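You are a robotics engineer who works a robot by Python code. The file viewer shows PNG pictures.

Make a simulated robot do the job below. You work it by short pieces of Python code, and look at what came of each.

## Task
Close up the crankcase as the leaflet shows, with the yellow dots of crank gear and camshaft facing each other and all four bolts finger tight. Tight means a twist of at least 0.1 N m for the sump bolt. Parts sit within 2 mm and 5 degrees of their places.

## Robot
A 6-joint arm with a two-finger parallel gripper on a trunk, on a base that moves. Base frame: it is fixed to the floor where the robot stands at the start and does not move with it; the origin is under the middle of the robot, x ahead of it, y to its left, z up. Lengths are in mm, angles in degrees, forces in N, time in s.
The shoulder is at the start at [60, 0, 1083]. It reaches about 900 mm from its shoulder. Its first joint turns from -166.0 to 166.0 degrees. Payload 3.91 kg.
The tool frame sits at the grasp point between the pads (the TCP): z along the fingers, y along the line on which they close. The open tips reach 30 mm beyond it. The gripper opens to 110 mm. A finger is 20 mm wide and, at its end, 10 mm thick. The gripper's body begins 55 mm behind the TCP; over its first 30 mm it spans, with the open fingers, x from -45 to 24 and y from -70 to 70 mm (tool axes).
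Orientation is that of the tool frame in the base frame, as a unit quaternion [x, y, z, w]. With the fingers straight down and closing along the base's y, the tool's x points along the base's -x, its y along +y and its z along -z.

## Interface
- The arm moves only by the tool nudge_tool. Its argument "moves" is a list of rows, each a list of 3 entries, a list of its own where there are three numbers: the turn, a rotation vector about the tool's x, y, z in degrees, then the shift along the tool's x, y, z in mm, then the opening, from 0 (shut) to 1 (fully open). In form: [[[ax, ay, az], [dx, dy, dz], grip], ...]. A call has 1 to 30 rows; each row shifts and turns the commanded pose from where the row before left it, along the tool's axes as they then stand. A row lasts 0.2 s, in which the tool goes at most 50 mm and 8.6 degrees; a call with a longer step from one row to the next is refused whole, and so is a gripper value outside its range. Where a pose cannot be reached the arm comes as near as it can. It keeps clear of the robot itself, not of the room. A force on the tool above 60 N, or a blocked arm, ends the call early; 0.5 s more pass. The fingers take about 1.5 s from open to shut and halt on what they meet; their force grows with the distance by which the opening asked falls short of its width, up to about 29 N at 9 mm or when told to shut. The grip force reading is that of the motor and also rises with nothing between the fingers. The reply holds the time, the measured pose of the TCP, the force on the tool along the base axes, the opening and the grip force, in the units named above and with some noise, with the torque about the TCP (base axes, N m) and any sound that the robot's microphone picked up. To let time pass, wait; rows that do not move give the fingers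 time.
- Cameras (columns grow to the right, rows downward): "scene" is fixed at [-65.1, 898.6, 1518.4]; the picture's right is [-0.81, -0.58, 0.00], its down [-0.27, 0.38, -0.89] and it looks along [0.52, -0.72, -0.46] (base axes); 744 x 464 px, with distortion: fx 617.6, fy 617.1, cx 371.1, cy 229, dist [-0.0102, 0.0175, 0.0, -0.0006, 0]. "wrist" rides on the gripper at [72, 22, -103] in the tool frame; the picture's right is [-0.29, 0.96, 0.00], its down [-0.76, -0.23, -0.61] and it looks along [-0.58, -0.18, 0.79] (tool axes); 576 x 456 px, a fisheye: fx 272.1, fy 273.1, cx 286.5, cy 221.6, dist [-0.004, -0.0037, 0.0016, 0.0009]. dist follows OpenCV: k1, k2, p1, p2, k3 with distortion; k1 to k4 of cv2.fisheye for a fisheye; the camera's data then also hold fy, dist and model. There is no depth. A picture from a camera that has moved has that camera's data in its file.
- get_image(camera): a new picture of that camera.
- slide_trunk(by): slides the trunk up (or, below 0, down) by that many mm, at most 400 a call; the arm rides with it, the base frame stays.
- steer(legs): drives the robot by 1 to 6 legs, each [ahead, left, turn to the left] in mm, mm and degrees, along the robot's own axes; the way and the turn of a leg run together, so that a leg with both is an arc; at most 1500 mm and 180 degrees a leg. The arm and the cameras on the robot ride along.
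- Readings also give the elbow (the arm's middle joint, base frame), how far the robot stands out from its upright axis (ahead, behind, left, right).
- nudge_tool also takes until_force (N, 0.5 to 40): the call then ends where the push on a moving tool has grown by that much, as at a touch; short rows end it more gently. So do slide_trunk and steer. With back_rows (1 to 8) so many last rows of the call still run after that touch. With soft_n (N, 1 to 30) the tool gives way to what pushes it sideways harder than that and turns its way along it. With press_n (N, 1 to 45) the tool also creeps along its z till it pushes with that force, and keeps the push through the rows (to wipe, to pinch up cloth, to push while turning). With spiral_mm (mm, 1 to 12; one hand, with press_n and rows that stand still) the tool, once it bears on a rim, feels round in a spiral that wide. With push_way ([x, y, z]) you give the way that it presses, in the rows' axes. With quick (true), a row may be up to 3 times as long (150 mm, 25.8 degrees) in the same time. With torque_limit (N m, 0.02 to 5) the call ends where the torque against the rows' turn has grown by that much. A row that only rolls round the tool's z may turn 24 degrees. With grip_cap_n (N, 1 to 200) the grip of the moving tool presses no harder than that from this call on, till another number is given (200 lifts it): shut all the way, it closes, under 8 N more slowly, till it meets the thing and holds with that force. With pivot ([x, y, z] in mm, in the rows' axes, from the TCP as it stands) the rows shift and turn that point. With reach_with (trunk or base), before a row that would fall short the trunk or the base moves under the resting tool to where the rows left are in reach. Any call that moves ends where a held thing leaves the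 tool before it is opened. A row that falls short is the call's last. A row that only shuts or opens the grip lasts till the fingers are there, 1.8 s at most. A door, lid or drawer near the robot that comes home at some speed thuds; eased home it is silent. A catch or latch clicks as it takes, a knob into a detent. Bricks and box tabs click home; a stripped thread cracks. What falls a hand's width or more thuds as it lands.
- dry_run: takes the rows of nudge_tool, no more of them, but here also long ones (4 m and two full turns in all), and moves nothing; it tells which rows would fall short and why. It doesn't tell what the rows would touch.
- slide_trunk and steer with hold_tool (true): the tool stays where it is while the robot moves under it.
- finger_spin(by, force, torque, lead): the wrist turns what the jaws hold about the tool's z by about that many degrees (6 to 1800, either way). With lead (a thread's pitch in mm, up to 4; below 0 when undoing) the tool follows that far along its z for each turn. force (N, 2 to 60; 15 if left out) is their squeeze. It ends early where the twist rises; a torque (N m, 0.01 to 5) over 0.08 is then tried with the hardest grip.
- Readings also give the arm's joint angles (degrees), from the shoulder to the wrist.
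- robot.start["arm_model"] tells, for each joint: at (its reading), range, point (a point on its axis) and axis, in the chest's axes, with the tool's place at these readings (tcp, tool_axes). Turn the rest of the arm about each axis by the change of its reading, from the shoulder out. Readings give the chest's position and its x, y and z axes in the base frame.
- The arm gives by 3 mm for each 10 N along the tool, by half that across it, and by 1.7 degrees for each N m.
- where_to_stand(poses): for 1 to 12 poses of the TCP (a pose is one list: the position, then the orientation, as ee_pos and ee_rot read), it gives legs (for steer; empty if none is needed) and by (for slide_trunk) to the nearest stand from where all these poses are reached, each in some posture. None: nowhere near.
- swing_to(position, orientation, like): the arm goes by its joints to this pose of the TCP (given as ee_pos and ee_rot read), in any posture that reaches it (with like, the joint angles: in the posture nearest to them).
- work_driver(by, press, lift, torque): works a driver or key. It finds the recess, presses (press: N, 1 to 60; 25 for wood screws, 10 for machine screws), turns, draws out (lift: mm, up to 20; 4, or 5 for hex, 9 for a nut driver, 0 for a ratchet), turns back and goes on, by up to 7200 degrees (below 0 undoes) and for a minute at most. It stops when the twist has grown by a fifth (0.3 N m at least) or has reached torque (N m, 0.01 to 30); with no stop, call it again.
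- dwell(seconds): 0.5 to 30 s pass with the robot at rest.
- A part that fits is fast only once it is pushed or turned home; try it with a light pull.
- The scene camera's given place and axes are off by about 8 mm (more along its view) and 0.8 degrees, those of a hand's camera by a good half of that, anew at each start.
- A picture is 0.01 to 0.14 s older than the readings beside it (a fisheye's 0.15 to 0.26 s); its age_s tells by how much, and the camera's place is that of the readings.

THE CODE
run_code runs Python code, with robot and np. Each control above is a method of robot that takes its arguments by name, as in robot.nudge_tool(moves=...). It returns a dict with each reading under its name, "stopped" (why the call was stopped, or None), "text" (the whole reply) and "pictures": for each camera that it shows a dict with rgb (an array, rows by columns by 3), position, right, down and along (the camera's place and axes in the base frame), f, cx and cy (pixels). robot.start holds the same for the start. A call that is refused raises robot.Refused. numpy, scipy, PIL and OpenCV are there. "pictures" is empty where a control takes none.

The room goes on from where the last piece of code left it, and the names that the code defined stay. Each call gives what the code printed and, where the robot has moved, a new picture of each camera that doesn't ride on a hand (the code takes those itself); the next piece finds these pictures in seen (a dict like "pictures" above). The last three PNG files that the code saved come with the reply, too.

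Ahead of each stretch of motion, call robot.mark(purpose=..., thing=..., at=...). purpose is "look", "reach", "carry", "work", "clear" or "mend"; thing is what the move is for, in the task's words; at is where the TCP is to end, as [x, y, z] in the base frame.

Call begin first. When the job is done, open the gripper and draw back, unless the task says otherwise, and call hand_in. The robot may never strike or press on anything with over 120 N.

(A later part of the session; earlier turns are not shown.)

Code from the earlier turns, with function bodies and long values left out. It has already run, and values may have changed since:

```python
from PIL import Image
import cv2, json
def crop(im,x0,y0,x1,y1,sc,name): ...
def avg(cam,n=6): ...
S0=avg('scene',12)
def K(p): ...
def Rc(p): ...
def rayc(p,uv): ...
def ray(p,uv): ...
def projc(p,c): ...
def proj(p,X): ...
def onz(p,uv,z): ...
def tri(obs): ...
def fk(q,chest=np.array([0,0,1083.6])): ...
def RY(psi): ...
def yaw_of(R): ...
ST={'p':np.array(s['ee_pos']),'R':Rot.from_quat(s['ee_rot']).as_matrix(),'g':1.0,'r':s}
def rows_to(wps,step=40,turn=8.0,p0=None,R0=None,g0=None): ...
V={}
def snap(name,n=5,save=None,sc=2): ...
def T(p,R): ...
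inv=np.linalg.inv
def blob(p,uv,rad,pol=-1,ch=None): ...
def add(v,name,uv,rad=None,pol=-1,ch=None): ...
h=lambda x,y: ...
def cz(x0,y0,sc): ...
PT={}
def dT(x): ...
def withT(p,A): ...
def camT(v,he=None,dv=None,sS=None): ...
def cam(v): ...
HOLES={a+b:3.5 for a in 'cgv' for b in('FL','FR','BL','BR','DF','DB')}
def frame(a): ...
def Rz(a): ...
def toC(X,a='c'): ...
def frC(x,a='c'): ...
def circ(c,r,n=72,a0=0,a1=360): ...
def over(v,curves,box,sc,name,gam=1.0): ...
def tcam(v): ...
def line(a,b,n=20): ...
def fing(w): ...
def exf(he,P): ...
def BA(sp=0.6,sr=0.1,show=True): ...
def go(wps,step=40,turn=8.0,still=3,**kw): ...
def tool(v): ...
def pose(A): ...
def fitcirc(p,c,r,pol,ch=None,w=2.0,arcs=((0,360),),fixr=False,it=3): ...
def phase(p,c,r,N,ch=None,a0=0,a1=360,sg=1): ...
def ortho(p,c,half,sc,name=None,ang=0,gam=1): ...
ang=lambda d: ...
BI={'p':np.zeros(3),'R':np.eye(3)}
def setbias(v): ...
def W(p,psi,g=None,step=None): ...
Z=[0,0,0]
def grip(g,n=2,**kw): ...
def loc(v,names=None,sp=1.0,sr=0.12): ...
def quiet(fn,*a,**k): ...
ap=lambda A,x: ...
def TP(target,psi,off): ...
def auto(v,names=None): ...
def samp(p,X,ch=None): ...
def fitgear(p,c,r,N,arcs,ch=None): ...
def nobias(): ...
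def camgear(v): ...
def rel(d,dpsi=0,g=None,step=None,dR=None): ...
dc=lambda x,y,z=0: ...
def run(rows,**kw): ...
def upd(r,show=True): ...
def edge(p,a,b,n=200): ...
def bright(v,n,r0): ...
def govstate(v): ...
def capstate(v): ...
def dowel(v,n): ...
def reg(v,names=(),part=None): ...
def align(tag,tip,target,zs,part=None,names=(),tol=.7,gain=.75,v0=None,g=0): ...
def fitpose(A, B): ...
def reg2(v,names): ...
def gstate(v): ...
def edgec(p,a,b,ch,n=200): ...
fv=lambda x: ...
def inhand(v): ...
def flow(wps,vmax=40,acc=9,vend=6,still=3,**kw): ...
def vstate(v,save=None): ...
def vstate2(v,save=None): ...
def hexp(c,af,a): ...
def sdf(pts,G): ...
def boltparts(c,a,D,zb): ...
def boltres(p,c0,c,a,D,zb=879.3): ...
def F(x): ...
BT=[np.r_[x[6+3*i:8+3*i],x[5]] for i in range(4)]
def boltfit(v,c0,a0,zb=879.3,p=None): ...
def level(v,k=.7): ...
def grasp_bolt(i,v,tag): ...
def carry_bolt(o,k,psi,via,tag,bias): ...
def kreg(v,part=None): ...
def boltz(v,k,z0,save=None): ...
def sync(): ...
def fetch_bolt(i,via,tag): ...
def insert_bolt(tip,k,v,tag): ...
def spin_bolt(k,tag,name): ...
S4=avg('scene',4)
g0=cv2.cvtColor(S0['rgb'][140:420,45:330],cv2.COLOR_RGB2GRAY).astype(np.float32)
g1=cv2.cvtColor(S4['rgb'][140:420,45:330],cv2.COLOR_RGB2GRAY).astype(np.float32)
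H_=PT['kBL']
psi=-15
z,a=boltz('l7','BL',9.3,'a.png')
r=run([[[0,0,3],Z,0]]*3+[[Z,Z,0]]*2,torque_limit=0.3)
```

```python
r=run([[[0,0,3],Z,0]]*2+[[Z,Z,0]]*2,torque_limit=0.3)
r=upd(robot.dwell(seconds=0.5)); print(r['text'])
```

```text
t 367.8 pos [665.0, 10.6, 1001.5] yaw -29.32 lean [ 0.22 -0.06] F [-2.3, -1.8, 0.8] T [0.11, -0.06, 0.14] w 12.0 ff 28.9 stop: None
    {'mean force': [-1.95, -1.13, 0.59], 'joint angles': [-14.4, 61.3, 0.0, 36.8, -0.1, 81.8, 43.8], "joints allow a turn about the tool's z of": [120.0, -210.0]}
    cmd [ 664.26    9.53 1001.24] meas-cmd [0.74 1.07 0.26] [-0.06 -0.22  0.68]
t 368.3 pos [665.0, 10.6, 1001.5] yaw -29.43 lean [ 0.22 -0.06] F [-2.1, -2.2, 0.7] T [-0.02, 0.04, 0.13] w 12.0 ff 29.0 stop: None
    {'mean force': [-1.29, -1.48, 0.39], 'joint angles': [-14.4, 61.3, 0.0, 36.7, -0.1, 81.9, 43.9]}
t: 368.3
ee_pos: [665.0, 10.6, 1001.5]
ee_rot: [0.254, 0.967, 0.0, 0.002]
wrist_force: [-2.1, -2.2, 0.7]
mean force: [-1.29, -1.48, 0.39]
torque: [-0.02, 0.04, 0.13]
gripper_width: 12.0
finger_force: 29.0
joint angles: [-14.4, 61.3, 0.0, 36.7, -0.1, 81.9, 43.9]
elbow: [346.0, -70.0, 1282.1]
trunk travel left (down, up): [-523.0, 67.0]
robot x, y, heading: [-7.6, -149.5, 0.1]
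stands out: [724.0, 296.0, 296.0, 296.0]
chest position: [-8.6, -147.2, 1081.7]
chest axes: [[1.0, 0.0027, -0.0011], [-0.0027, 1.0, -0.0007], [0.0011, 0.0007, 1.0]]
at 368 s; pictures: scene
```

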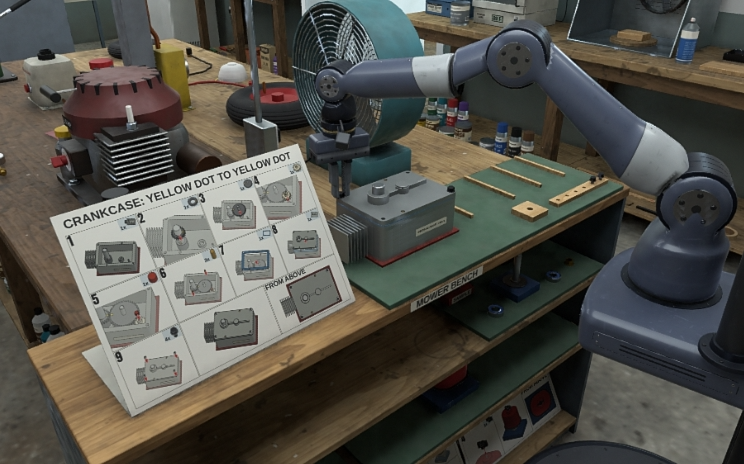

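```python
r=run([[[0,0,5],Z,0]]*6+[[Z,Z,0]]*2,torque_limit=0.15)
snap('l8',4); crop(V['l8']['rgb'],250,140,330,220,10,'a.png')
```

```text
t 370.4 pos [665.0, 10.7, 1001.5] yaw -59.84 lean [-0.06 -0.1 ] F [-0.9, -0.9, -0.2] T [-0.02, 0.04, 0.0] w 13.6 ff 29.0 stop: None
    {'mean force': [-1.28, -0.79, -0.28], 'joint angles': [-14.3, 61.4, 0.0, 36.5, 0.0, 82.1, 74.3], "joints allow a turn about the tool's z of": [90.0, -240.0]}
    cmd [ 664.26    9.53 1001.24] meas-cmd [0.74 1.17 0.26] [-0.1   0.06  0.16]
at 370 s; pictures: scene, a.png
```

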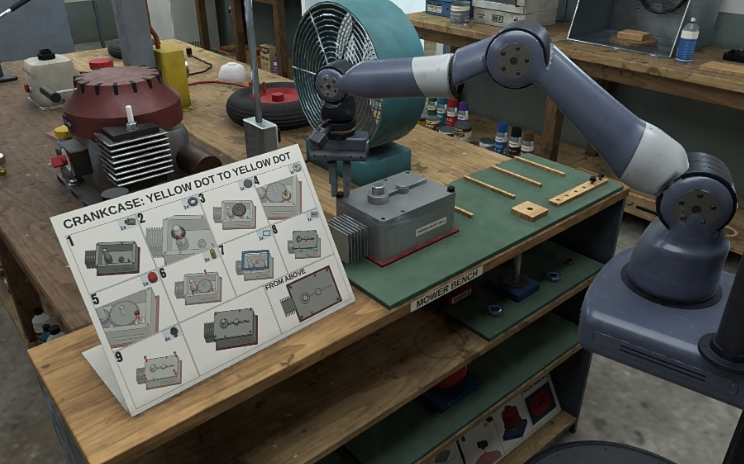

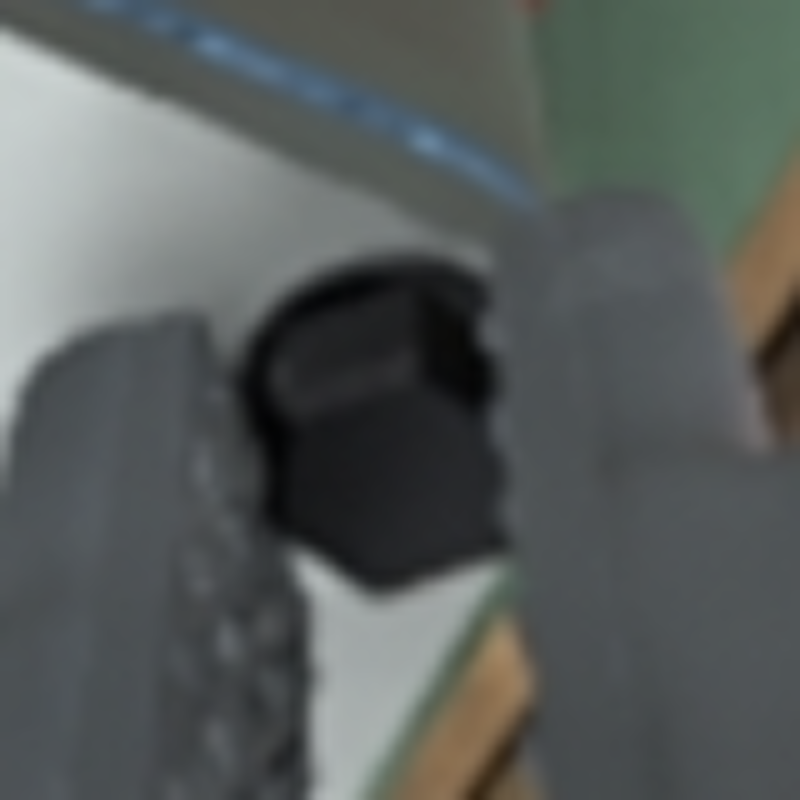

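```python
r=run([[Z,Z,.195],[Z,Z,.195],[Z,Z,.195]]); snap('l9',8); kreg('l9'); boltz('l9','BL',9.3)
ims=[ortho(cam(v),PT['kBL']+[0,0,9.3],12,20,None,0,.5) for v in('l5','l6','l7','l9')]
Image.fromarray(np.hstack(ims)).save('a.png')
```

```text
t 371.4 pos [665.3, 11.3, 1002.1] yaw -59.84 lean [0. 0.] F [-0.5, 0.5, -0.1] T [-0.01, -0.02, 0.02] w 21.6 ff 0.0 stop: None
    {'mean force': [-0.22, 0.07, -0.07], 'joint angles': [-14.3, 61.3, 0.0, 36.6, 0.1, 81.9, 74.3], "joints allow a turn about the tool's z of": [90.0, -240.0]}
    cmd [ 664.26    9.53 1001.24] meas-cmd [1.04 1.77 0.86] [-0.   -0.    0.16]
>> [ 666.24   11.41 1001.8 ] yaw -59.83 lean [0.02 0.18] [('kFL', [-0.1, -0.0]), ('kDF', [0.1, 0.0])]
>> bolt BL top 10.35 over cover, flats at 6.6 tool-hole [ 0.48  0.67 35.54]
at 371 s; pictures: scene, a.png
```

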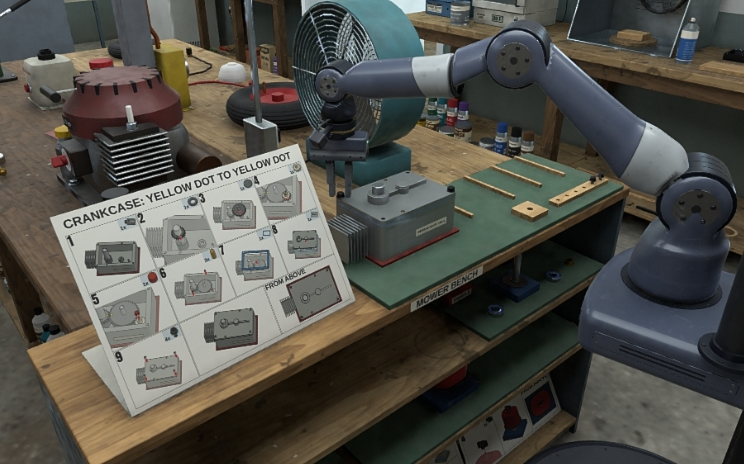

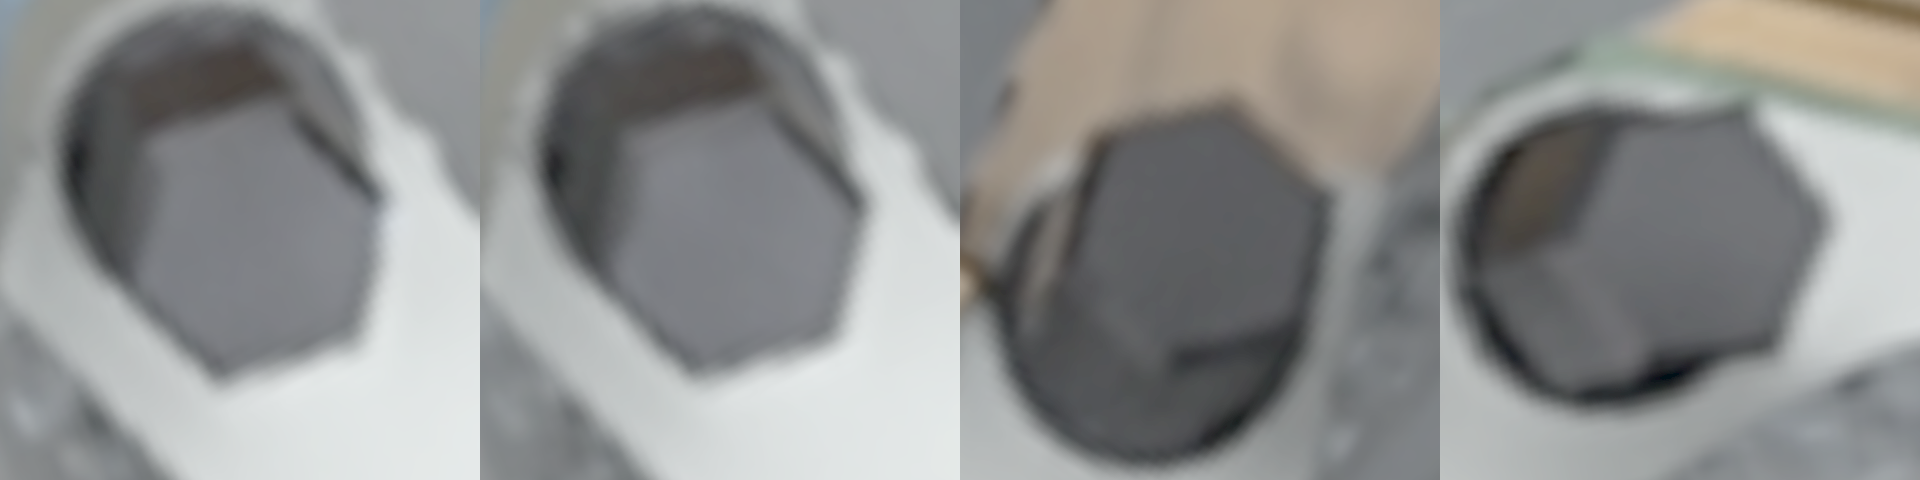

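```python
HOLES['r4']=4.27
def fetch_bolt(i,via,tag,lift=26):
    robot.mark(purpose='clear',thing='bolt',at=(ST['p']+[0,0,lift]).tolist())
    r=go([rel([0,0,8],0,ST['g'],8),rel([0,0,lift],0,.22,20)],still=0)
    BI['p']=np.array([3,0,-1]); BI['R']=np.eye(3)
    Pb=BT[i]+[0,.35,25.4]; robot.mark(purpose='reach',thing='next bolt',at=Pb.tolist())
    r=flow([W(p_,a_,.22) for p_,a_ in via]+[W(Pb+[10,20,55],-13.2,.22),W(Pb+[0,0,17],-13.2,.22)],vmax=44,acc=11)
    snap(tag,6,'a.png'); reg(tag); c_,a_=boltfit(tag,BT[i],16.8); print(c_-BT[i],a_,ap(inv(tool(tag)),c_)); return c_
c_=fetch_bolt(2,[([632,-50,1055],-55),([520,-240,1050],-38)],'m1',46)
assert np.linalg.norm(c_-BT[2])<1
BT[2]=(BT[2]+c_)/2
o=grasp_bolt(2,'m1','m2')
tip=carry_bolt(o,'FL',55,[([365,-450,1015],-3),([440,-230,1050],22),([505,-40,1050],47)],'m3',[1.5,1.5,-.5])
```

```text
t 372.5 pos [665.2, 10.8, 1048.0] yaw -59.84 lean [0. 0.] F [0.1, 0.0, -0.2] T [0.03, -0.03, 0.01] w 24.4 ff 0.1 stop: None
    {'joint angles': [-14.3, 59.3, 0.0, 32.6, 0.0, 88.0, 74.3], "joints allow a turn about the tool's z of": [90.0, -240.0]}
    cmd [ 664.26    9.53 1047.24] meas-cmd [0.94 1.27 0.76] [-0.   -0.    0.16]
t 378.2 pos [323.7, -555.5, 940.5] yaw -12.97 lean [ 0.23 -0.03] F [-0.4, 0.3, 0.0] T [-0.01, -0.01, 0.01] w 24.4 ff 0.1 stop: None
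    {'mean force': [0.17, 0.16, -0.29], 'joint angles': [56.3, 44.3, 0.0, 81.2, 0.3, 54.4, -43.3], "joints allow a turn about the tool's z of": [210.0, -130.0]}
    cmd [ 320.96 -555.69  940.27] meas-cmd [2.74 0.19 0.23] [-0.03 -0.23  0.23]
m1 ['r1 r4.24 d[-0.   0.1]', 'r2 r4.26 d[0. 0.]', 'r3 r4.30 d[-0.  -0.1]', 'r4 r4.29 d[0.1 0. ]']
dv [-0.04 -0.64  1.76  0.   -0.11  0.08] rms 0.06
>> [ 324.89 -555.52  937.57] yaw -13.09 lean [0.23 0.01]
[-0.32  0.06  0.  ] 17.478236006655795 [ 1.27 -0.78 40.69]
>> off [ 1.11 -0.42 15.29]
t 379.2 pos [323.7, -554.1, 923.3] yaw -12.97 lean [ 0.23 -0.03] F [-0.3, 0.2, 0.4] T [0.0, -0.01, 0.01] w 24.4 ff 0.0 stop: None
    {'mean force': [0.23, 0.15, -0.36], 'joint angles': [56.4, 45.8, 0.0, 81.8, 0.3, 52.2, -43.5], "joints allow a turn about the tool's z of": [210.0, -130.0]}
    cmd [ 320.14 -555.8   924.98] meas-cmd [ 3.56  1.7  -1.68] [-0.02 -0.39  0.23]
['r1', 'r2', 'r3', 'r4'] [ 324.08 -554.77  922.1 ] yaw -13.02 lean [0.29 0.07]
>> off [ 0.11 -0.98 -0.17]
t 380.4 pos [323.7, -554.3, 923.8] yaw -12.97 lean [0.24 0.09] F [-0.2, 1.0, 1.9] T [0.02, 0.04, 0.01] w 11.9 ff 28.9 stop: None
    {'mean force': [-0.53, 0.27, 0.77], 'joint angles': [56.4, 45.9, 0.0, 81.7, 0.3, 52.4, -43.4], "joints allow a turn about the tool's z of": [210.0, -130.0]}
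    cmd [ 320.14 -555.8   924.98] meas-cmd [ 3.56  1.5  -1.18] [ 0.09 -0.4   0.23]
>> held [ 0.12 -1.19 25.84]
t 386.3 pos [538.5, 39.5, 1029.6] yaw 55.28 lean [-0.31  0.35] F [-0.2, -0.6, 0.2] T [0.0, 0.0, 0.02] w 11.9 ff 29.1 stop: None
    {'mean force': [0.13, -0.12, 0.2], 'joint angles': [-20.7, 40.9, 0.0, 69.0, 0.5, 70.2, -34.7], "joints allow a turn about the tool's z of": [200.0, -130.0]}
    cmd [ 536.99   38.07 1029.71] meas-cmd [ 1.51  1.43 -0.11] [ 0.06 -0.19  0.43]
>> [ 537.99   39.64 1029.15] yaw 55.61 lean [-0.36  0.27] [('kBR', [-0.0, 0.0]), ('kDF', [-0.1, 0.1]), ('kDB', [-0.0, 0.0]), ('kFL', [0.1, -0.2])]
>> err [-0.82  0.32  9.93]
at 386 s; pictures: scene, b.png, a.png
```

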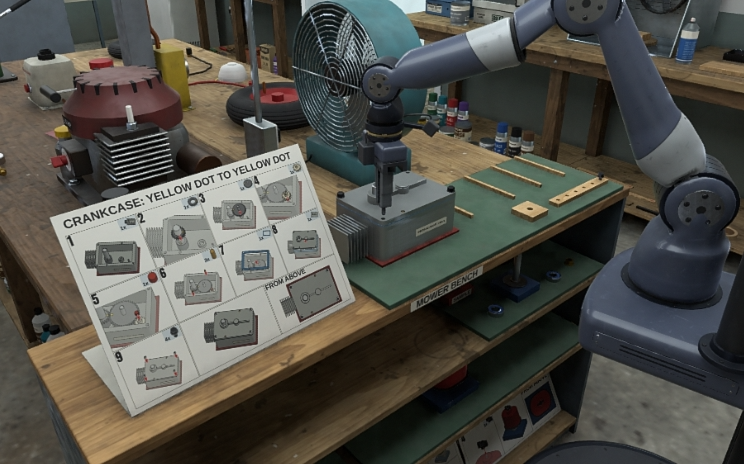

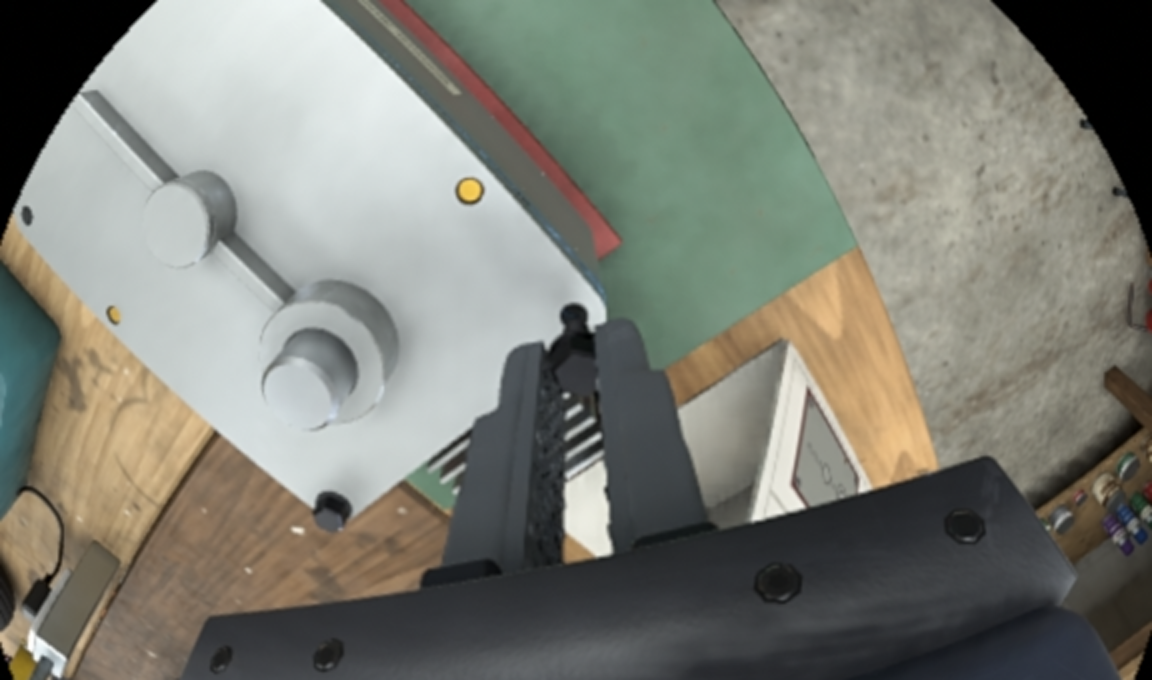

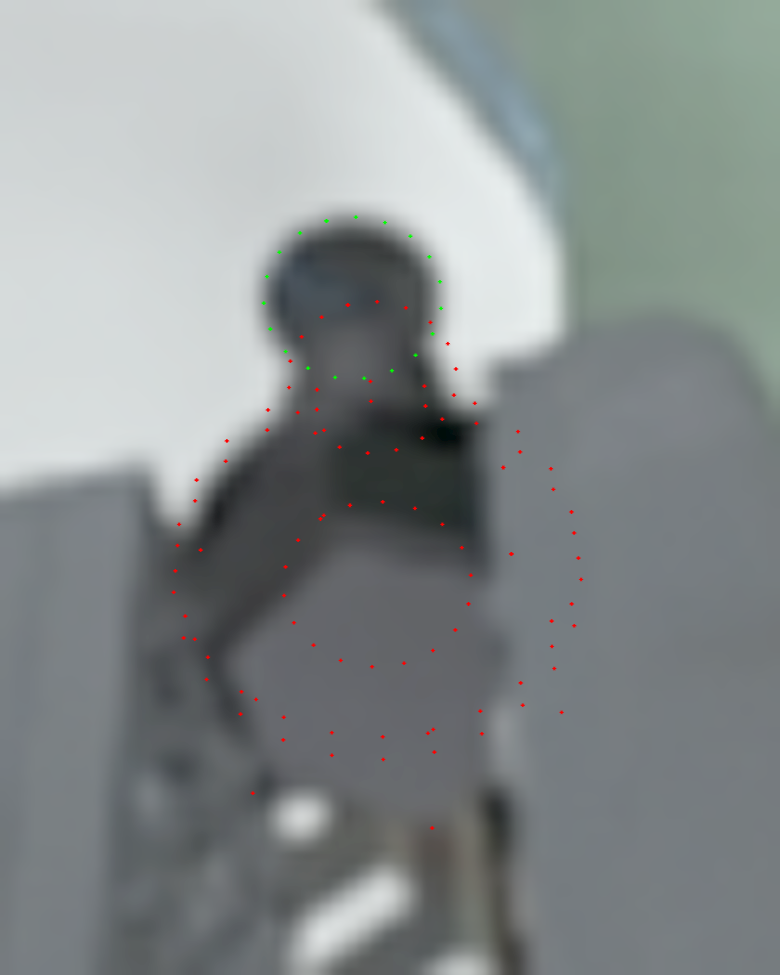

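```python
def spin_bolt(k,tag,name):
    robot.mark(purpose='work',thing=name,at=(PT['k'+k]+[0,0,35]).tolist())
    r=run([[Z,[0,0,1.0],0],[Z,Z,0]])
    r=upd(robot.finger_spin(by=1440,force=20,torque=0.13,lead=1.45)); sync()
    HOLES.pop('k'+k,None); snap(tag,6,'b.png'); kreg(tag); z,a=boltz(tag,k,9.3,'a.png'); print(ap(inv(tool(tag)),PT['k'+k]+[0,0,z])); return r
tip[1]=-.45
e=insert_bolt(tip,'FL','m3','m4')
assert -14<e[2]<-10.8
r=spin_bolt('FL','m5','third bolt')
```

```text
t 387.3 pos [537.9, 39.2, 1023.4] yaw 55.28 lean [-0.31  0.35] F [-0.2, 0.7, -0.2] T [0.0, 0.02, 0.04] w 11.9 ff 28.7 stop: None
    {'mean force': [-0.07, -0.05, -0.17], 'joint angles': [-20.7, 41.4, 0.0, 69.3, 0.5, 69.4, -34.7], "joints allow a turn about the tool's z of": [200.0, -130.0]}
    cmd [ 537.33   38.02 1023.78] meas-cmd [ 0.57  1.18 -0.38] [0.2  0.01 0.43]
>> [ 538.22   39.04 1022.84] yaw 55.59 lean [-0.37  0.17] [('kDF', [-0.1, 0.2]), ('kDB', [-0.0, -0.0]), ('kFL', [0.1, -0.2])]
>> err [-0.52 -0.42  3.62]
t 390.1 pos [538.6, 39.7, 1007.3] yaw 55.28 lean [-0.31  0.1 ] F [0.2, -1.0, -0.8] T [0.03, 0.01, 0.0] w 11.9 ff 28.9 stop: stopped in row 11: the force on the tool changed by as much as was asked; the commanded pose now lies on the row's line, as far along as the tool got
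    {'joint angles': [-20.8, 42.6, 0.0, 70.2, 0.3, 67.3, -34.5], "joints allow a turn about the tool's z of": [200.0, -130.0]}
    cmd [ 537.59   38.23 1007.3 ] meas-cmd [1.01 1.47 0.  ] [-0.06  0.    0.43]
>> [ 538.53   38.84 1007.59] yaw 55.49 lean [-0.34  0.1 ] [('kDF', [-0.0, -0.0]), ('kDB', [0.0, 0.0])]
>> in [ -0.19  -0.69 -11.63]
t 390.5 pos [538.6, 39.7, 1007.3] yaw 55.28 lean [-0.31  0.1 ] F [0.5, -1.5, 2.1] T [0.02, 0.01, 0.02] w 11.9 ff 28.6 stop: None
    {'joint angles': [-20.8, 42.6, 0.0, 70.2, 0.2, 67.3, -34.5], "joints allow a turn about the tool's z of": [200.0, -130.0]}
    cmd [ 537.58   38.23 1006.3 ] meas-cmd [1.02 1.47 1.  ] [-0.06  0.    0.43]
t 440.2 pos [538.9, 41.2, 1002.6] yaw -125.49 lean [-0.36  0.2 ] F [-0.3, -0.2, -0.3] T [0.01, -0.03, -0.01] w 20.0 ff 0.1 stop: None
    {'mean force': [0.16, -0.44, -0.17], 'joint angles': [-20.8, 43.0, 0.0, 70.3, 0.4, 66.8, 146.2], 'fingers rolled': 1440.0, 'strokes': 9}
>> [ 539.73   39.97 1002.18] yaw -125.36 lean [-0.18  0.27] [('kDB', [-0.0, 0.0])]
>> bolt FL top 7.49 over cover, flats at 25.4 tool-hole [ 1.08  0.79 35.81]
[-1.32 -0.27 28.32]
at 440 s; pictures: scene, b.png, a.png
```

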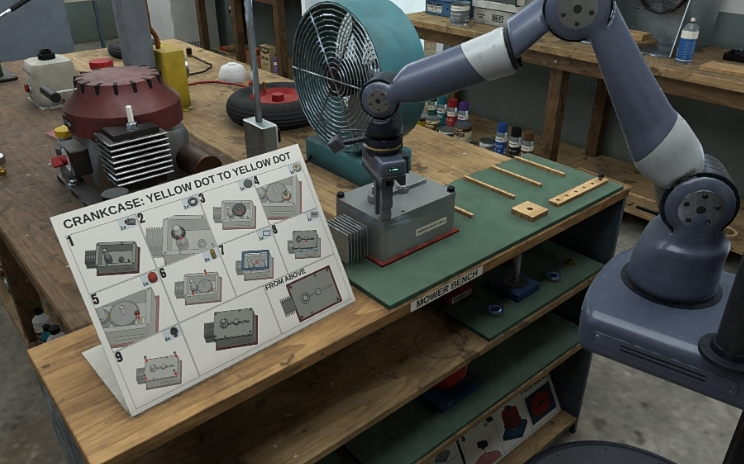

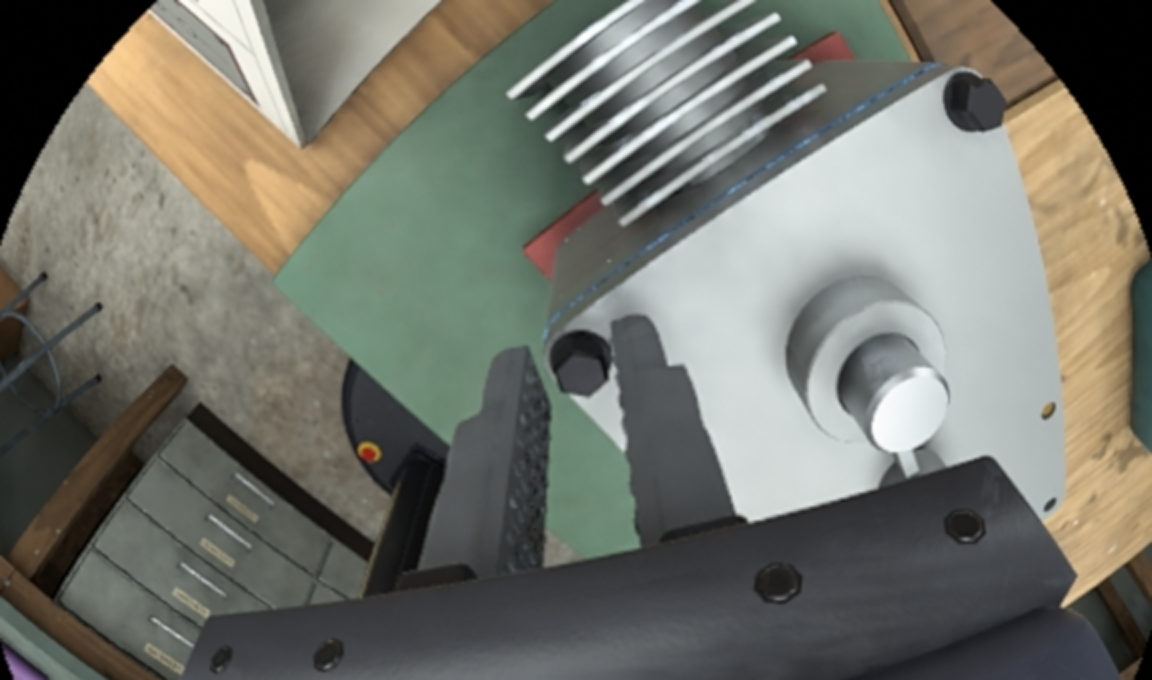

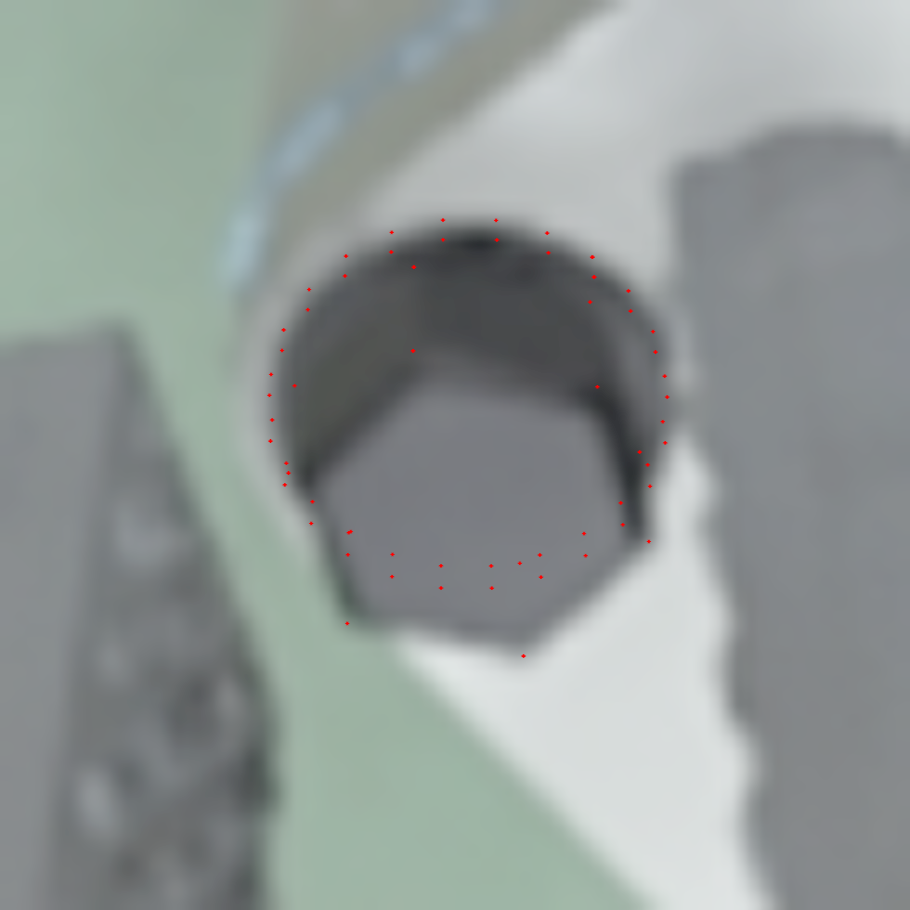

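```python
def regrip(k,v,psi,tag):
    H_=PT['k'+k]
    r=go([W(H_+[0,.3,34.8],psi,.195)],turn=8.4); snap(tag,6); kreg(tag); z,a=boltz(tag,k,9.3); o=ap(inv(tool(tag)),H_+[0,0,9.3])-[0,-.35,25.3]; print('>> off',o)
    assert np.abs(o).max()<3
    da=-((a-(yaw_of(tool(tag)[:3,:3])+90)+30)%60-30)
    return run(([[[0,0,da if abs(da)>3 else 0],(o*.7).tolist(),.195]] if np.abs(o).max()>.8 or abs(da)>3 else [])+[[Z,Z,0]]*3)
def tighten(maxn=10,step=5):
    log=[]
    for i in range(maxn):
        r=quiet(run,[[[0,0,step],Z,0]]+[[Z,Z,0]]*2); log.append((round(yaw_of(ST['R']),1),r['torque'][2],r['gripper_width'],r['mean force'][2])); print(log[-1])
        if r['stopped'] or r['gripper_width']>12.25 or r['torque'][2]>.2: break
    return log
BI['p']=np.array([.8,.8,0]); BI['R']=np.eye(3)
r=regrip('FL','m5',-5.4,'m6'); log=tighten(8)
```

```text
t 443.9 pos [538.6, 40.0, 1001.5] yaw -5.16 lean [0.24 0.22] F [-0.5, 0.2, -0.8] T [0.0, 0.0, 0.0] w 20.0 ff 0.0 stop: None
    {'mean force': [-0.02, -0.04, -0.24], 'joint angles': [-20.7, 42.8, 0.0, 71.0, 0.1, 65.9, 26.0], "joints allow a turn about the tool's z of": [140.0, -190.0]}
    cmd [ 537.85   38.69 1001.17] meas-cmd [0.75 1.31 0.33] [ 0.22 -0.24  0.24]
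>> [ 539.05   38.49 1002.05] yaw -5.11 lean [0.19 0.16] [('kDF', [-0.0, 0.0])]
>> bolt FL top 9.71 over cover, flats at 24.6 tool-hole [ 0.4  -0.69 35.68]
>> off [0.54 0.92 1.08]
t 445.0 pos [538.9, 38.9, 1001.8] yaw -5.16 lean [0.24 0.22] F [0.7, 0.8, 0.3] T [0.0, 0.0, 0.0] w 11.9 ff 29.5 stop: None
    {'mean force': [-0.05, 1.1, 0.29], 'joint angles': [-20.8, 42.9, 0.0, 70.9, 0.1, 65.9, 26.1], "joints allow a turn about the tool's z of": [140.0, -190.0]}
    cmd [ 537.53   39.37 1000.41] meas-cmd [ 1.37 -0.47  1.39] [ 0.22 -0.24  0.24]
(np.float64(-9.9), 0.08, 11.9, 0.39)
(np.float64(-14.9), 0.05, 11.9, -0.16)
(np.float64(-19.6), 0.18, 11.9, 0.01)
(np.float64(-24.8), 0.2, 12.0, 0.17)
(np.float64(-29.8), 0.26, 12.0, 0.33)
at 449 s; pictures: scene
```

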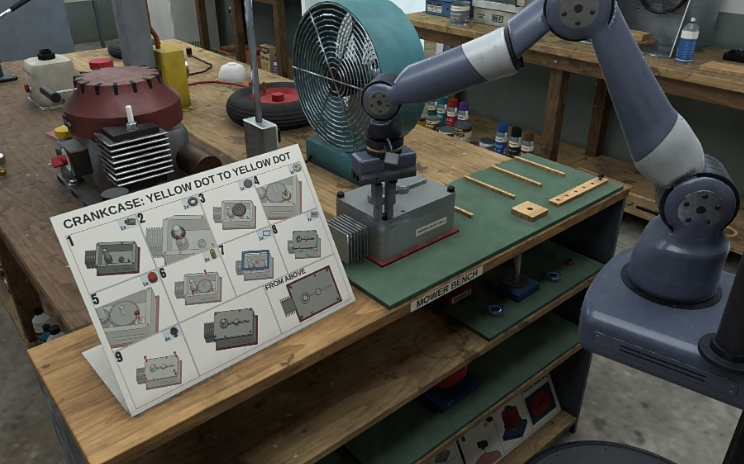

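```python
r=run([[Z,Z,.195],[Z,Z,.195]]); snap('m7',6); kreg('m7'); boltz('m7','FL',9.3)
Image.fromarray(np.hstack([ortho(cam(v),PT['k'+k]+[0,0,z],12,20,None,0,.5) for v,k,z in(('m6','FL',9.3),('m7','FL',9.3),('k5','FR',12),('k6','FR',9.3))])).save('c.png')
HOLES['r5']=4.27
c_=fetch_bolt(3,[([495,-40,1036],-27),([420,-280,1030],-20)],'n1',28)
assert np.linalg.norm(c_-BT[3])<1
BT[3]=(BT[3]+c_)/2
o=grasp_bolt(3,'n1','n2')
tip=carry_bolt(o,'BR',-12.7,[([375,-500,1015],-13),([520,-320,1050],-12.7)],'n3',[1.5,1.0,-.5])
```

```text
t 449.5 pos [538.3, 40.2, 1002.0] yaw -29.91 lean [0.25 0.05] F [0.1, 0.8, -0.1] T [0.04, 0.02, 0.01] w 20.9 ff 0.0 stop: None
    {'mean force': [0.54, 0.61, -0.51], 'joint angles': [-20.9, 42.7, 0.0, 71.2, -0.1, 65.8, 51.0], "joints allow a turn about the tool's z of": [120.0, -220.0]}
    cmd [ 537.53   39.37 1000.41] meas-cmd [0.77 0.83 1.59] [ 0.05 -0.25  0.49]
>> [ 536.9    39.99 1002.33] yaw -29.93 lean [0.27 0.11] []
>> bolt FL top 8.32 over cover, flats at 6.6 tool-hole [-1.75  0.8  35.96]
t 450.3 pos [538.1, 39.6, 1028.9] yaw -29.91 lean [0.25 0.05] F [-0.9, -0.6, -0.1] T [0.03, 0.02, 0.0] w 24.0 ff 0.0 stop: None
    {'joint angles': [-20.9, 40.6, 0.0, 69.5, -0.1, 69.5, 51.1], "joints allow a turn about the tool's z of": [120.0, -220.0]}
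    cmd [ 537.53   39.37 1028.41] meas-cmd [0.57 0.23 0.49] [ 0.05 -0.25  0.49]
t 456.0 pos [316.4, -590.6, 935.2] yaw -12.97 lean [0.14 0.21] F [-0.3, 0.3, 0.3] T [0.01, -0.02, -0.01] w 24.0 ff 0.1 stop: None
    {'mean force': [0.23, -0.2, 0.28], 'joint angles': [59.2, 48.0, 0.0, 74.9, 0.3, 57.2, -46.3], "joints allow a turn about the tool's z of": [220.0, -120.0]}
    cmd [ 312.5  -590.64  940.27] meas-cmd [ 3.9   0.04 -5.07] [ 0.21 -0.14  0.23]
n1 ['r1 r4.19 d[-0. -0.]', 'r2 r4.23 d[0. 0.]', 'r3 r4.26 d[-0. -0.]', 'r4 r4.28 d[0.  0.1]', 'r5 r4.29 d[ 0. -0.]']
dv [-0.87 -0.14  1.84 -0.   -0.11  0.13] rms 0.05
>> [ 317.76 -592.87  934.6 ] yaw -13.02 lean [0.15 0.18]
[-0.22  0.11  0.  ] 15.364335197405412 [ 2.94  1.25 37.72]
>> off [ 2.82  1.57 12.33]
t 457.1 pos [315.0, -590.1, 924.3] yaw -12.97 lean [0.14 0.21] F [0.2, -0.1, 0.4] T [0.02, -0.04, 0.0] w 24.0 ff 0.0 stop: None
    {'mean force': [-0.05, 0.02, -0.06], 'joint angles': [59.3, 48.9, 0.0, 75.7, 0.3, 55.5, -46.4], "joints allow a turn about the tool's z of": [220.0, -120.0]}
    cmd [ 310.74 -588.98  927.95] meas-cmd [ 4.26 -1.12 -3.65] [ 0.34 -0.24  0.23]
['r1', 'r2', 'r3', 'r4', 'r5'] [ 316.58 -589.78  922.29] yaw -12.95 lean [0.11 0.31]
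>> off [ 0.92 -1.18  0.01]
t 458.0 pos [313.7, -591.6, 924.6] yaw -12.97 lean [0.14 0.21] F [-0.2, -0.1, 1.0] T [0.01, -0.02, 0.01] w 24.0 ff 0.1 stop: None
    {'mean force': [-0.08, 0.06, -0.3], 'joint angles': [59.5, 48.9, 0.0, 75.6, 0.3, 55.5, -46.5], "joints allow a turn about the tool's z of": [220.0, -120.0]}
    cmd [ 309.86 -589.69  927.94] meas-cmd [ 3.84 -1.91 -3.34] [ 0.34 -0.24  0.23]
['r1', 'r2', 'r3', 'r4', 'r5'] [ 315.75 -590.83  922.22] yaw -13.02 lean [0.12 0.22]
>> off [ 0.36  0.07 -0.06]
t 459.2 pos [313.4, -591.5, 925.0] yaw -12.97 lean [0.14 0.21] F [0.1, -0.2, -0.7] T [-0.02, -0.02, -0.03] w 11.9 ff 29.6 stop: None
    {'mean force': [0.08, 0.11, 0.24], 'joint angles': [59.5, 48.9, 0.0, 75.6, 0.3, 55.6, -46.5], "joints allow a turn about the tool's z of": [220.0, -120.0]}
    cmd [ 309.86 -589.69  927.94] meas-cmd [ 3.54 -1.81 -2.94] [ 0.34 -0.24  0.23]
>> held [-0.19 -0.46 26.06]
t 464.5 pos [623.8, -173.7, 1029.4] yaw -12.63 lean [-0.27  0.72] F [-0.4, 0.1, -0.1] T [-0.03, -0.04, 0.0] w 11.9 ff 28.7 stop: None
    {'mean force': [-0.12, 0.1, -0.09], 'joint angles': [3.1, 48.9, 0.0, 54.9, 0.8, 76.5, 9.5], "joints allow a turn about the tool's z of": [160.0, -180.0]}
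    cmd [ 622.03 -175.27 1029.92] meas-cmd [ 1.77  1.57 -0.52] [ 0.42 -0.24  0.22]
>> [ 624.99 -173.63 1028.69] yaw -12.46 lean [-0.36  0.82] [('kDB', [-0.0, -0.0]), ('kBR', [0.0, 0.0])]
>> err [1.12 1.39 9.27]
at 464 s; pictures: scene, c.png, b.png, a.png
```

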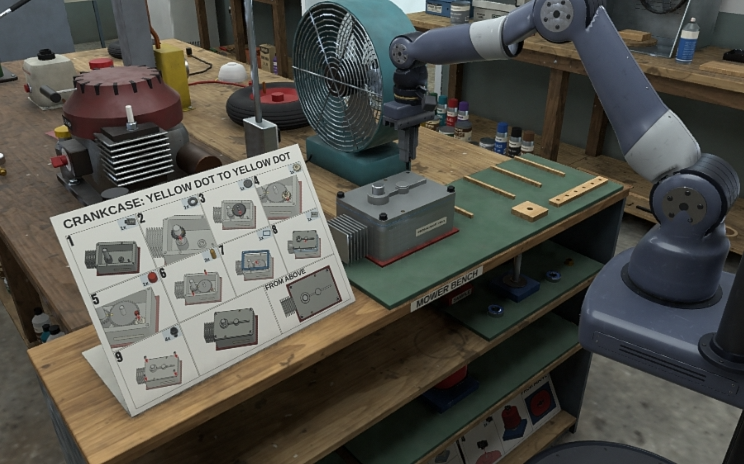

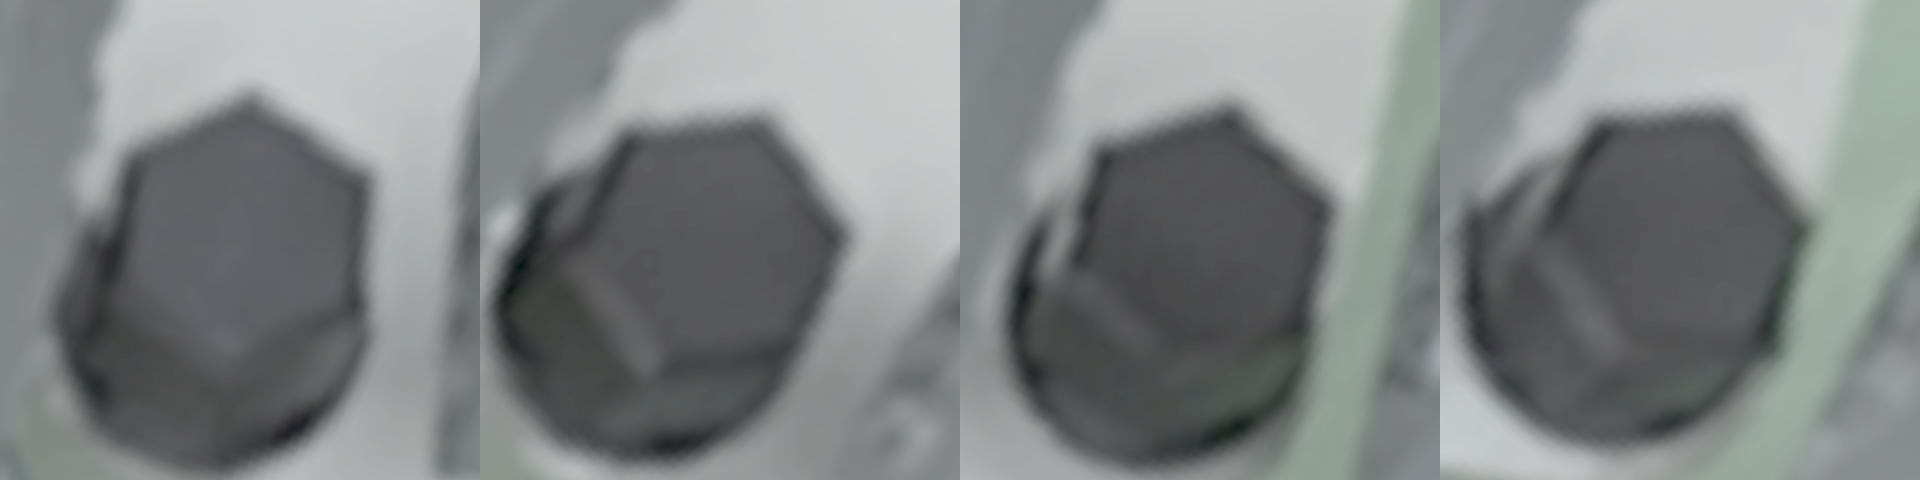

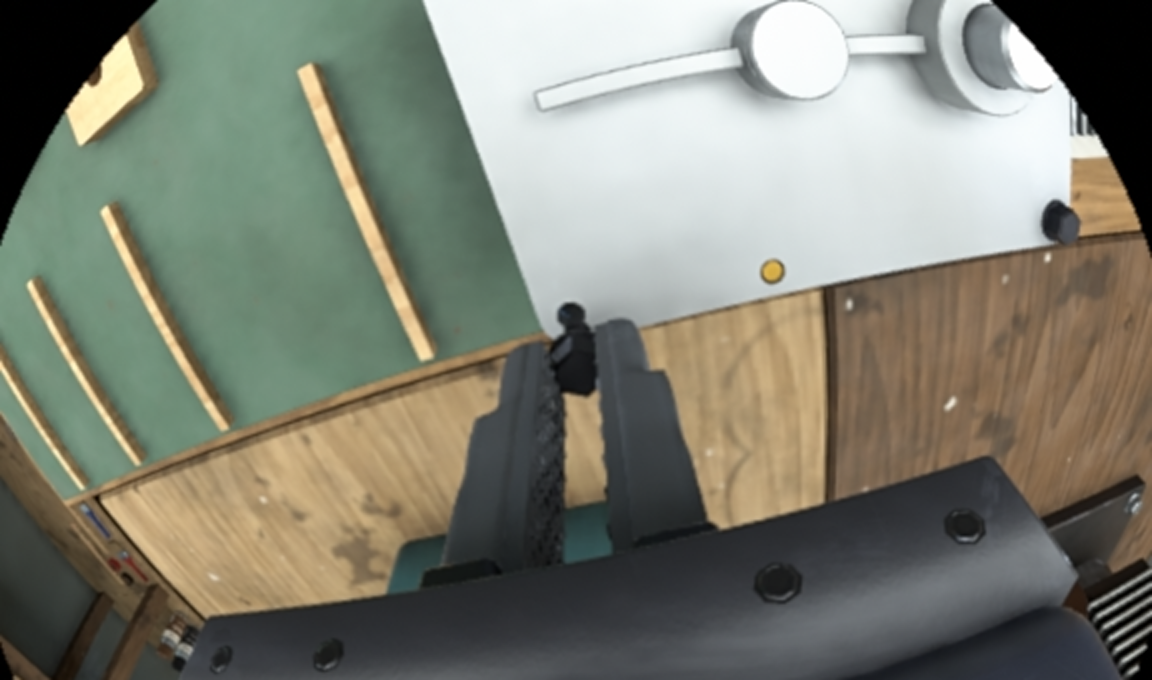

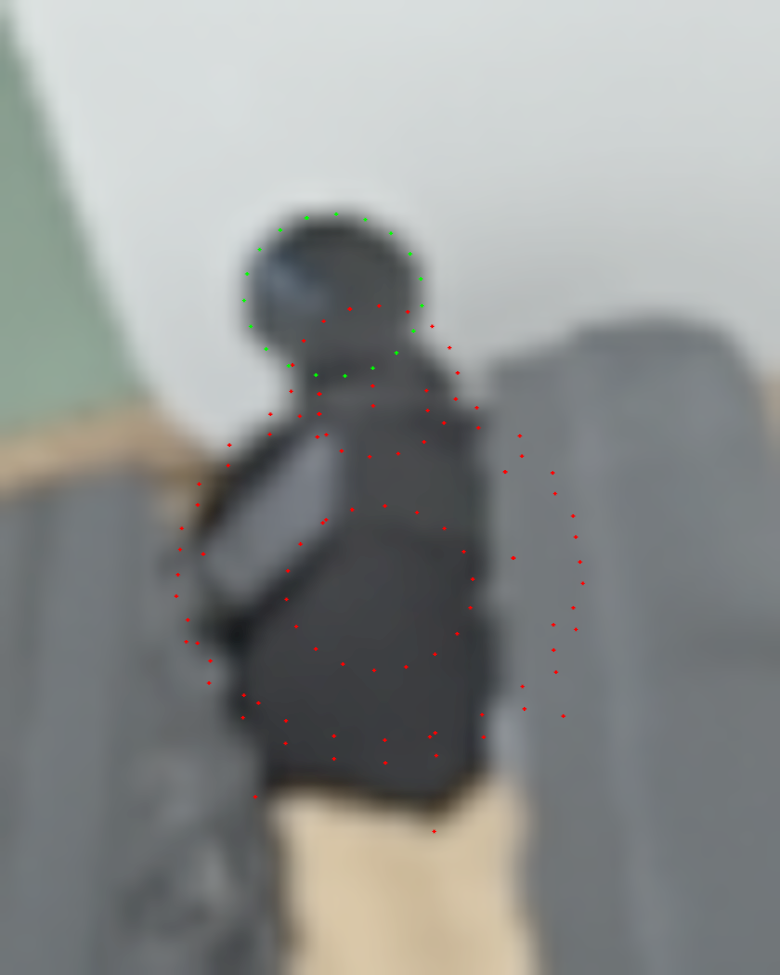

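```python
tip=np.array([.2,-.45,52.9])
e=insert_bolt(tip,'BR','n3','n4')
assert -14<e[2]<-10.8
r=spin_bolt('BR','n5','fourth bolt')
```

```text
t 465.5 pos [620.5, -175.2, 1022.9] yaw -12.63 lean [-0.19  0.37] F [0.5, 0.9, -0.9] T [-0.01, 0.0, 0.01] w 11.9 ff 29.2 stop: None
    {'mean force': [0.21, -0.25, -0.21], 'joint angles': [3.0, 48.9, 0.0, 55.9, 0.4, 75.3, 9.6], "joints allow a turn about the tool's z of": [160.0, -180.0]}
    cmd [ 621.27 -175.8  1024.49] meas-cmd [-0.77  0.6  -1.59] [ 0.52 -0.11  0.22]
>> [ 623.44 -175.28 1023.34] yaw -12.47 lean [-0.12  0.39] [('kDB', [-0.0, -0.0]), ('kBR', [0.0, 0.0])]
>> err [-0.5  -0.68  4.08]
t 466.4 pos [623.6, -174.6, 1022.7] yaw -12.63 lean [-0.19  0.37] F [-0.6, 0.0, 0.6] T [-0.01, 0.01, -0.02] w 11.9 ff 28.6 stop: None
    {'mean force': [0.28, 0.12, -0.45], 'joint angles': [3.0, 49.2, 0.0, 55.7, 0.4, 75.2, 9.7], "joints allow a turn about the tool's z of": [160.0, -180.0]}
    cmd [ 621.62 -175.33 1022.91] meas-cmd [ 1.98  0.73 -0.21] [ 0.52 -0.11  0.22]
>> [ 624.63 -174.68 1021.84] yaw -12.49 lean [-0.11  0.27] [('kDB', [-0.0, -0.0]), ('kBR', [0.0, 0.0])]
>> err [ 0.69 -0.2   2.58]
t 468.9 pos [622.5, -173.5, 1010.0] yaw -12.63 lean [0.01 0.11] F [-1.5, 1.8, -0.5] T [0.08, 0.09, -0.02] w 11.9 ff 29.5 stop: stopped in row 10: the force on the tool changed by as much as was asked; the commanded pose now lies on the row's line, as far along as the tool got
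    {'joint angles': [2.9, 49.8, 0.0, 56.9, 0.1, 73.3, 9.8], "joints allow a turn about the tool's z of": [160.0, -180.0]}
    cmd [ 621.28 -175.23 1010.  ] meas-cmd [1.22 1.73 0.  ] [ 0.26 -0.31  0.22]
>> [ 622.38 -174.73 1009.75] yaw -12.47 lean [-0.08 -0.01] [('kDB', [-0.0, -0.0])]
>> in [-1.53 -0.51 -9.51]
Traceback (most recent call last):
  File "code106", line 3, in <module>
    assert -14<e[2]<-10.8
           ^^^^^^^^^^^^^^
AssertionError
at 469 s; pictures: scene
```

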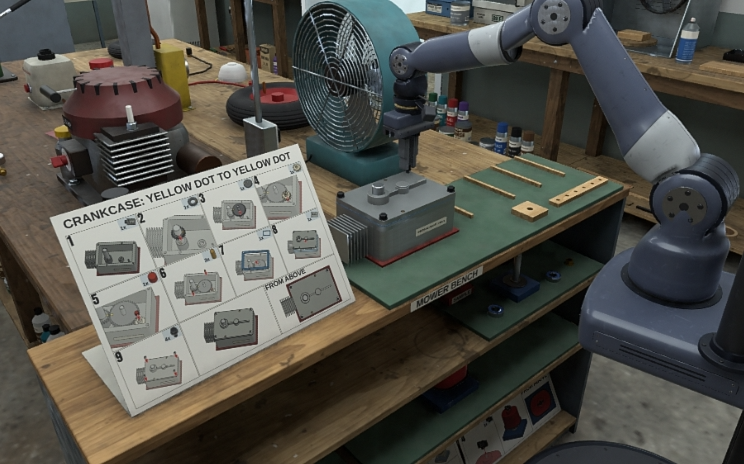

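```python
r=go([rel([-.3,.4,0],0,0,1),rel([-.3,.4,-7],0,0,1.0)],until_force=6)
snap('n4j',6); kreg('n4j'); print(ap(tool('n4j'),tip)-PT['kBR'])
Image.fromarray(np.hstack([over(v,[circ(PT['k'+k],4.25,20)],(255,145,325,210),9,None,.6) for v,k in(('n4i','BR'),('n4j','BR'),('k4i','FR'))])).save('a.png')
```

```text
t 470.9 pos [623.2, -174.3, 1009.1] yaw -12.63 lean [0.01 0.11] F [0.4, 1.3, -0.7] T [0.01, 0.0, 0.03] w 11.9 ff 29.0 stop: stopped in row 7: the force on the tool changed by as much as was asked; the commanded pose now lies on the row's line, as far along as the tool got
    {'joint angles': [2.8, 49.8, 0.0, 57.2, 0.0, 72.9, 9.9], "joints allow a turn about the tool's z of": [160.0, -180.0]}
    cmd [ 620.98 -174.83 1009.1 ] meas-cmd [2.22 0.53 0.  ] [ 0.26 -0.31  0.22]
>> [ 623.34 -174.63 1007.54] yaw -12.53 lean [-0.03 -0.03] [('kDB', [0.0, 0.0])]
[ -0.52  -0.43 -11.72]
at 471 s; pictures: scene, a.png
```

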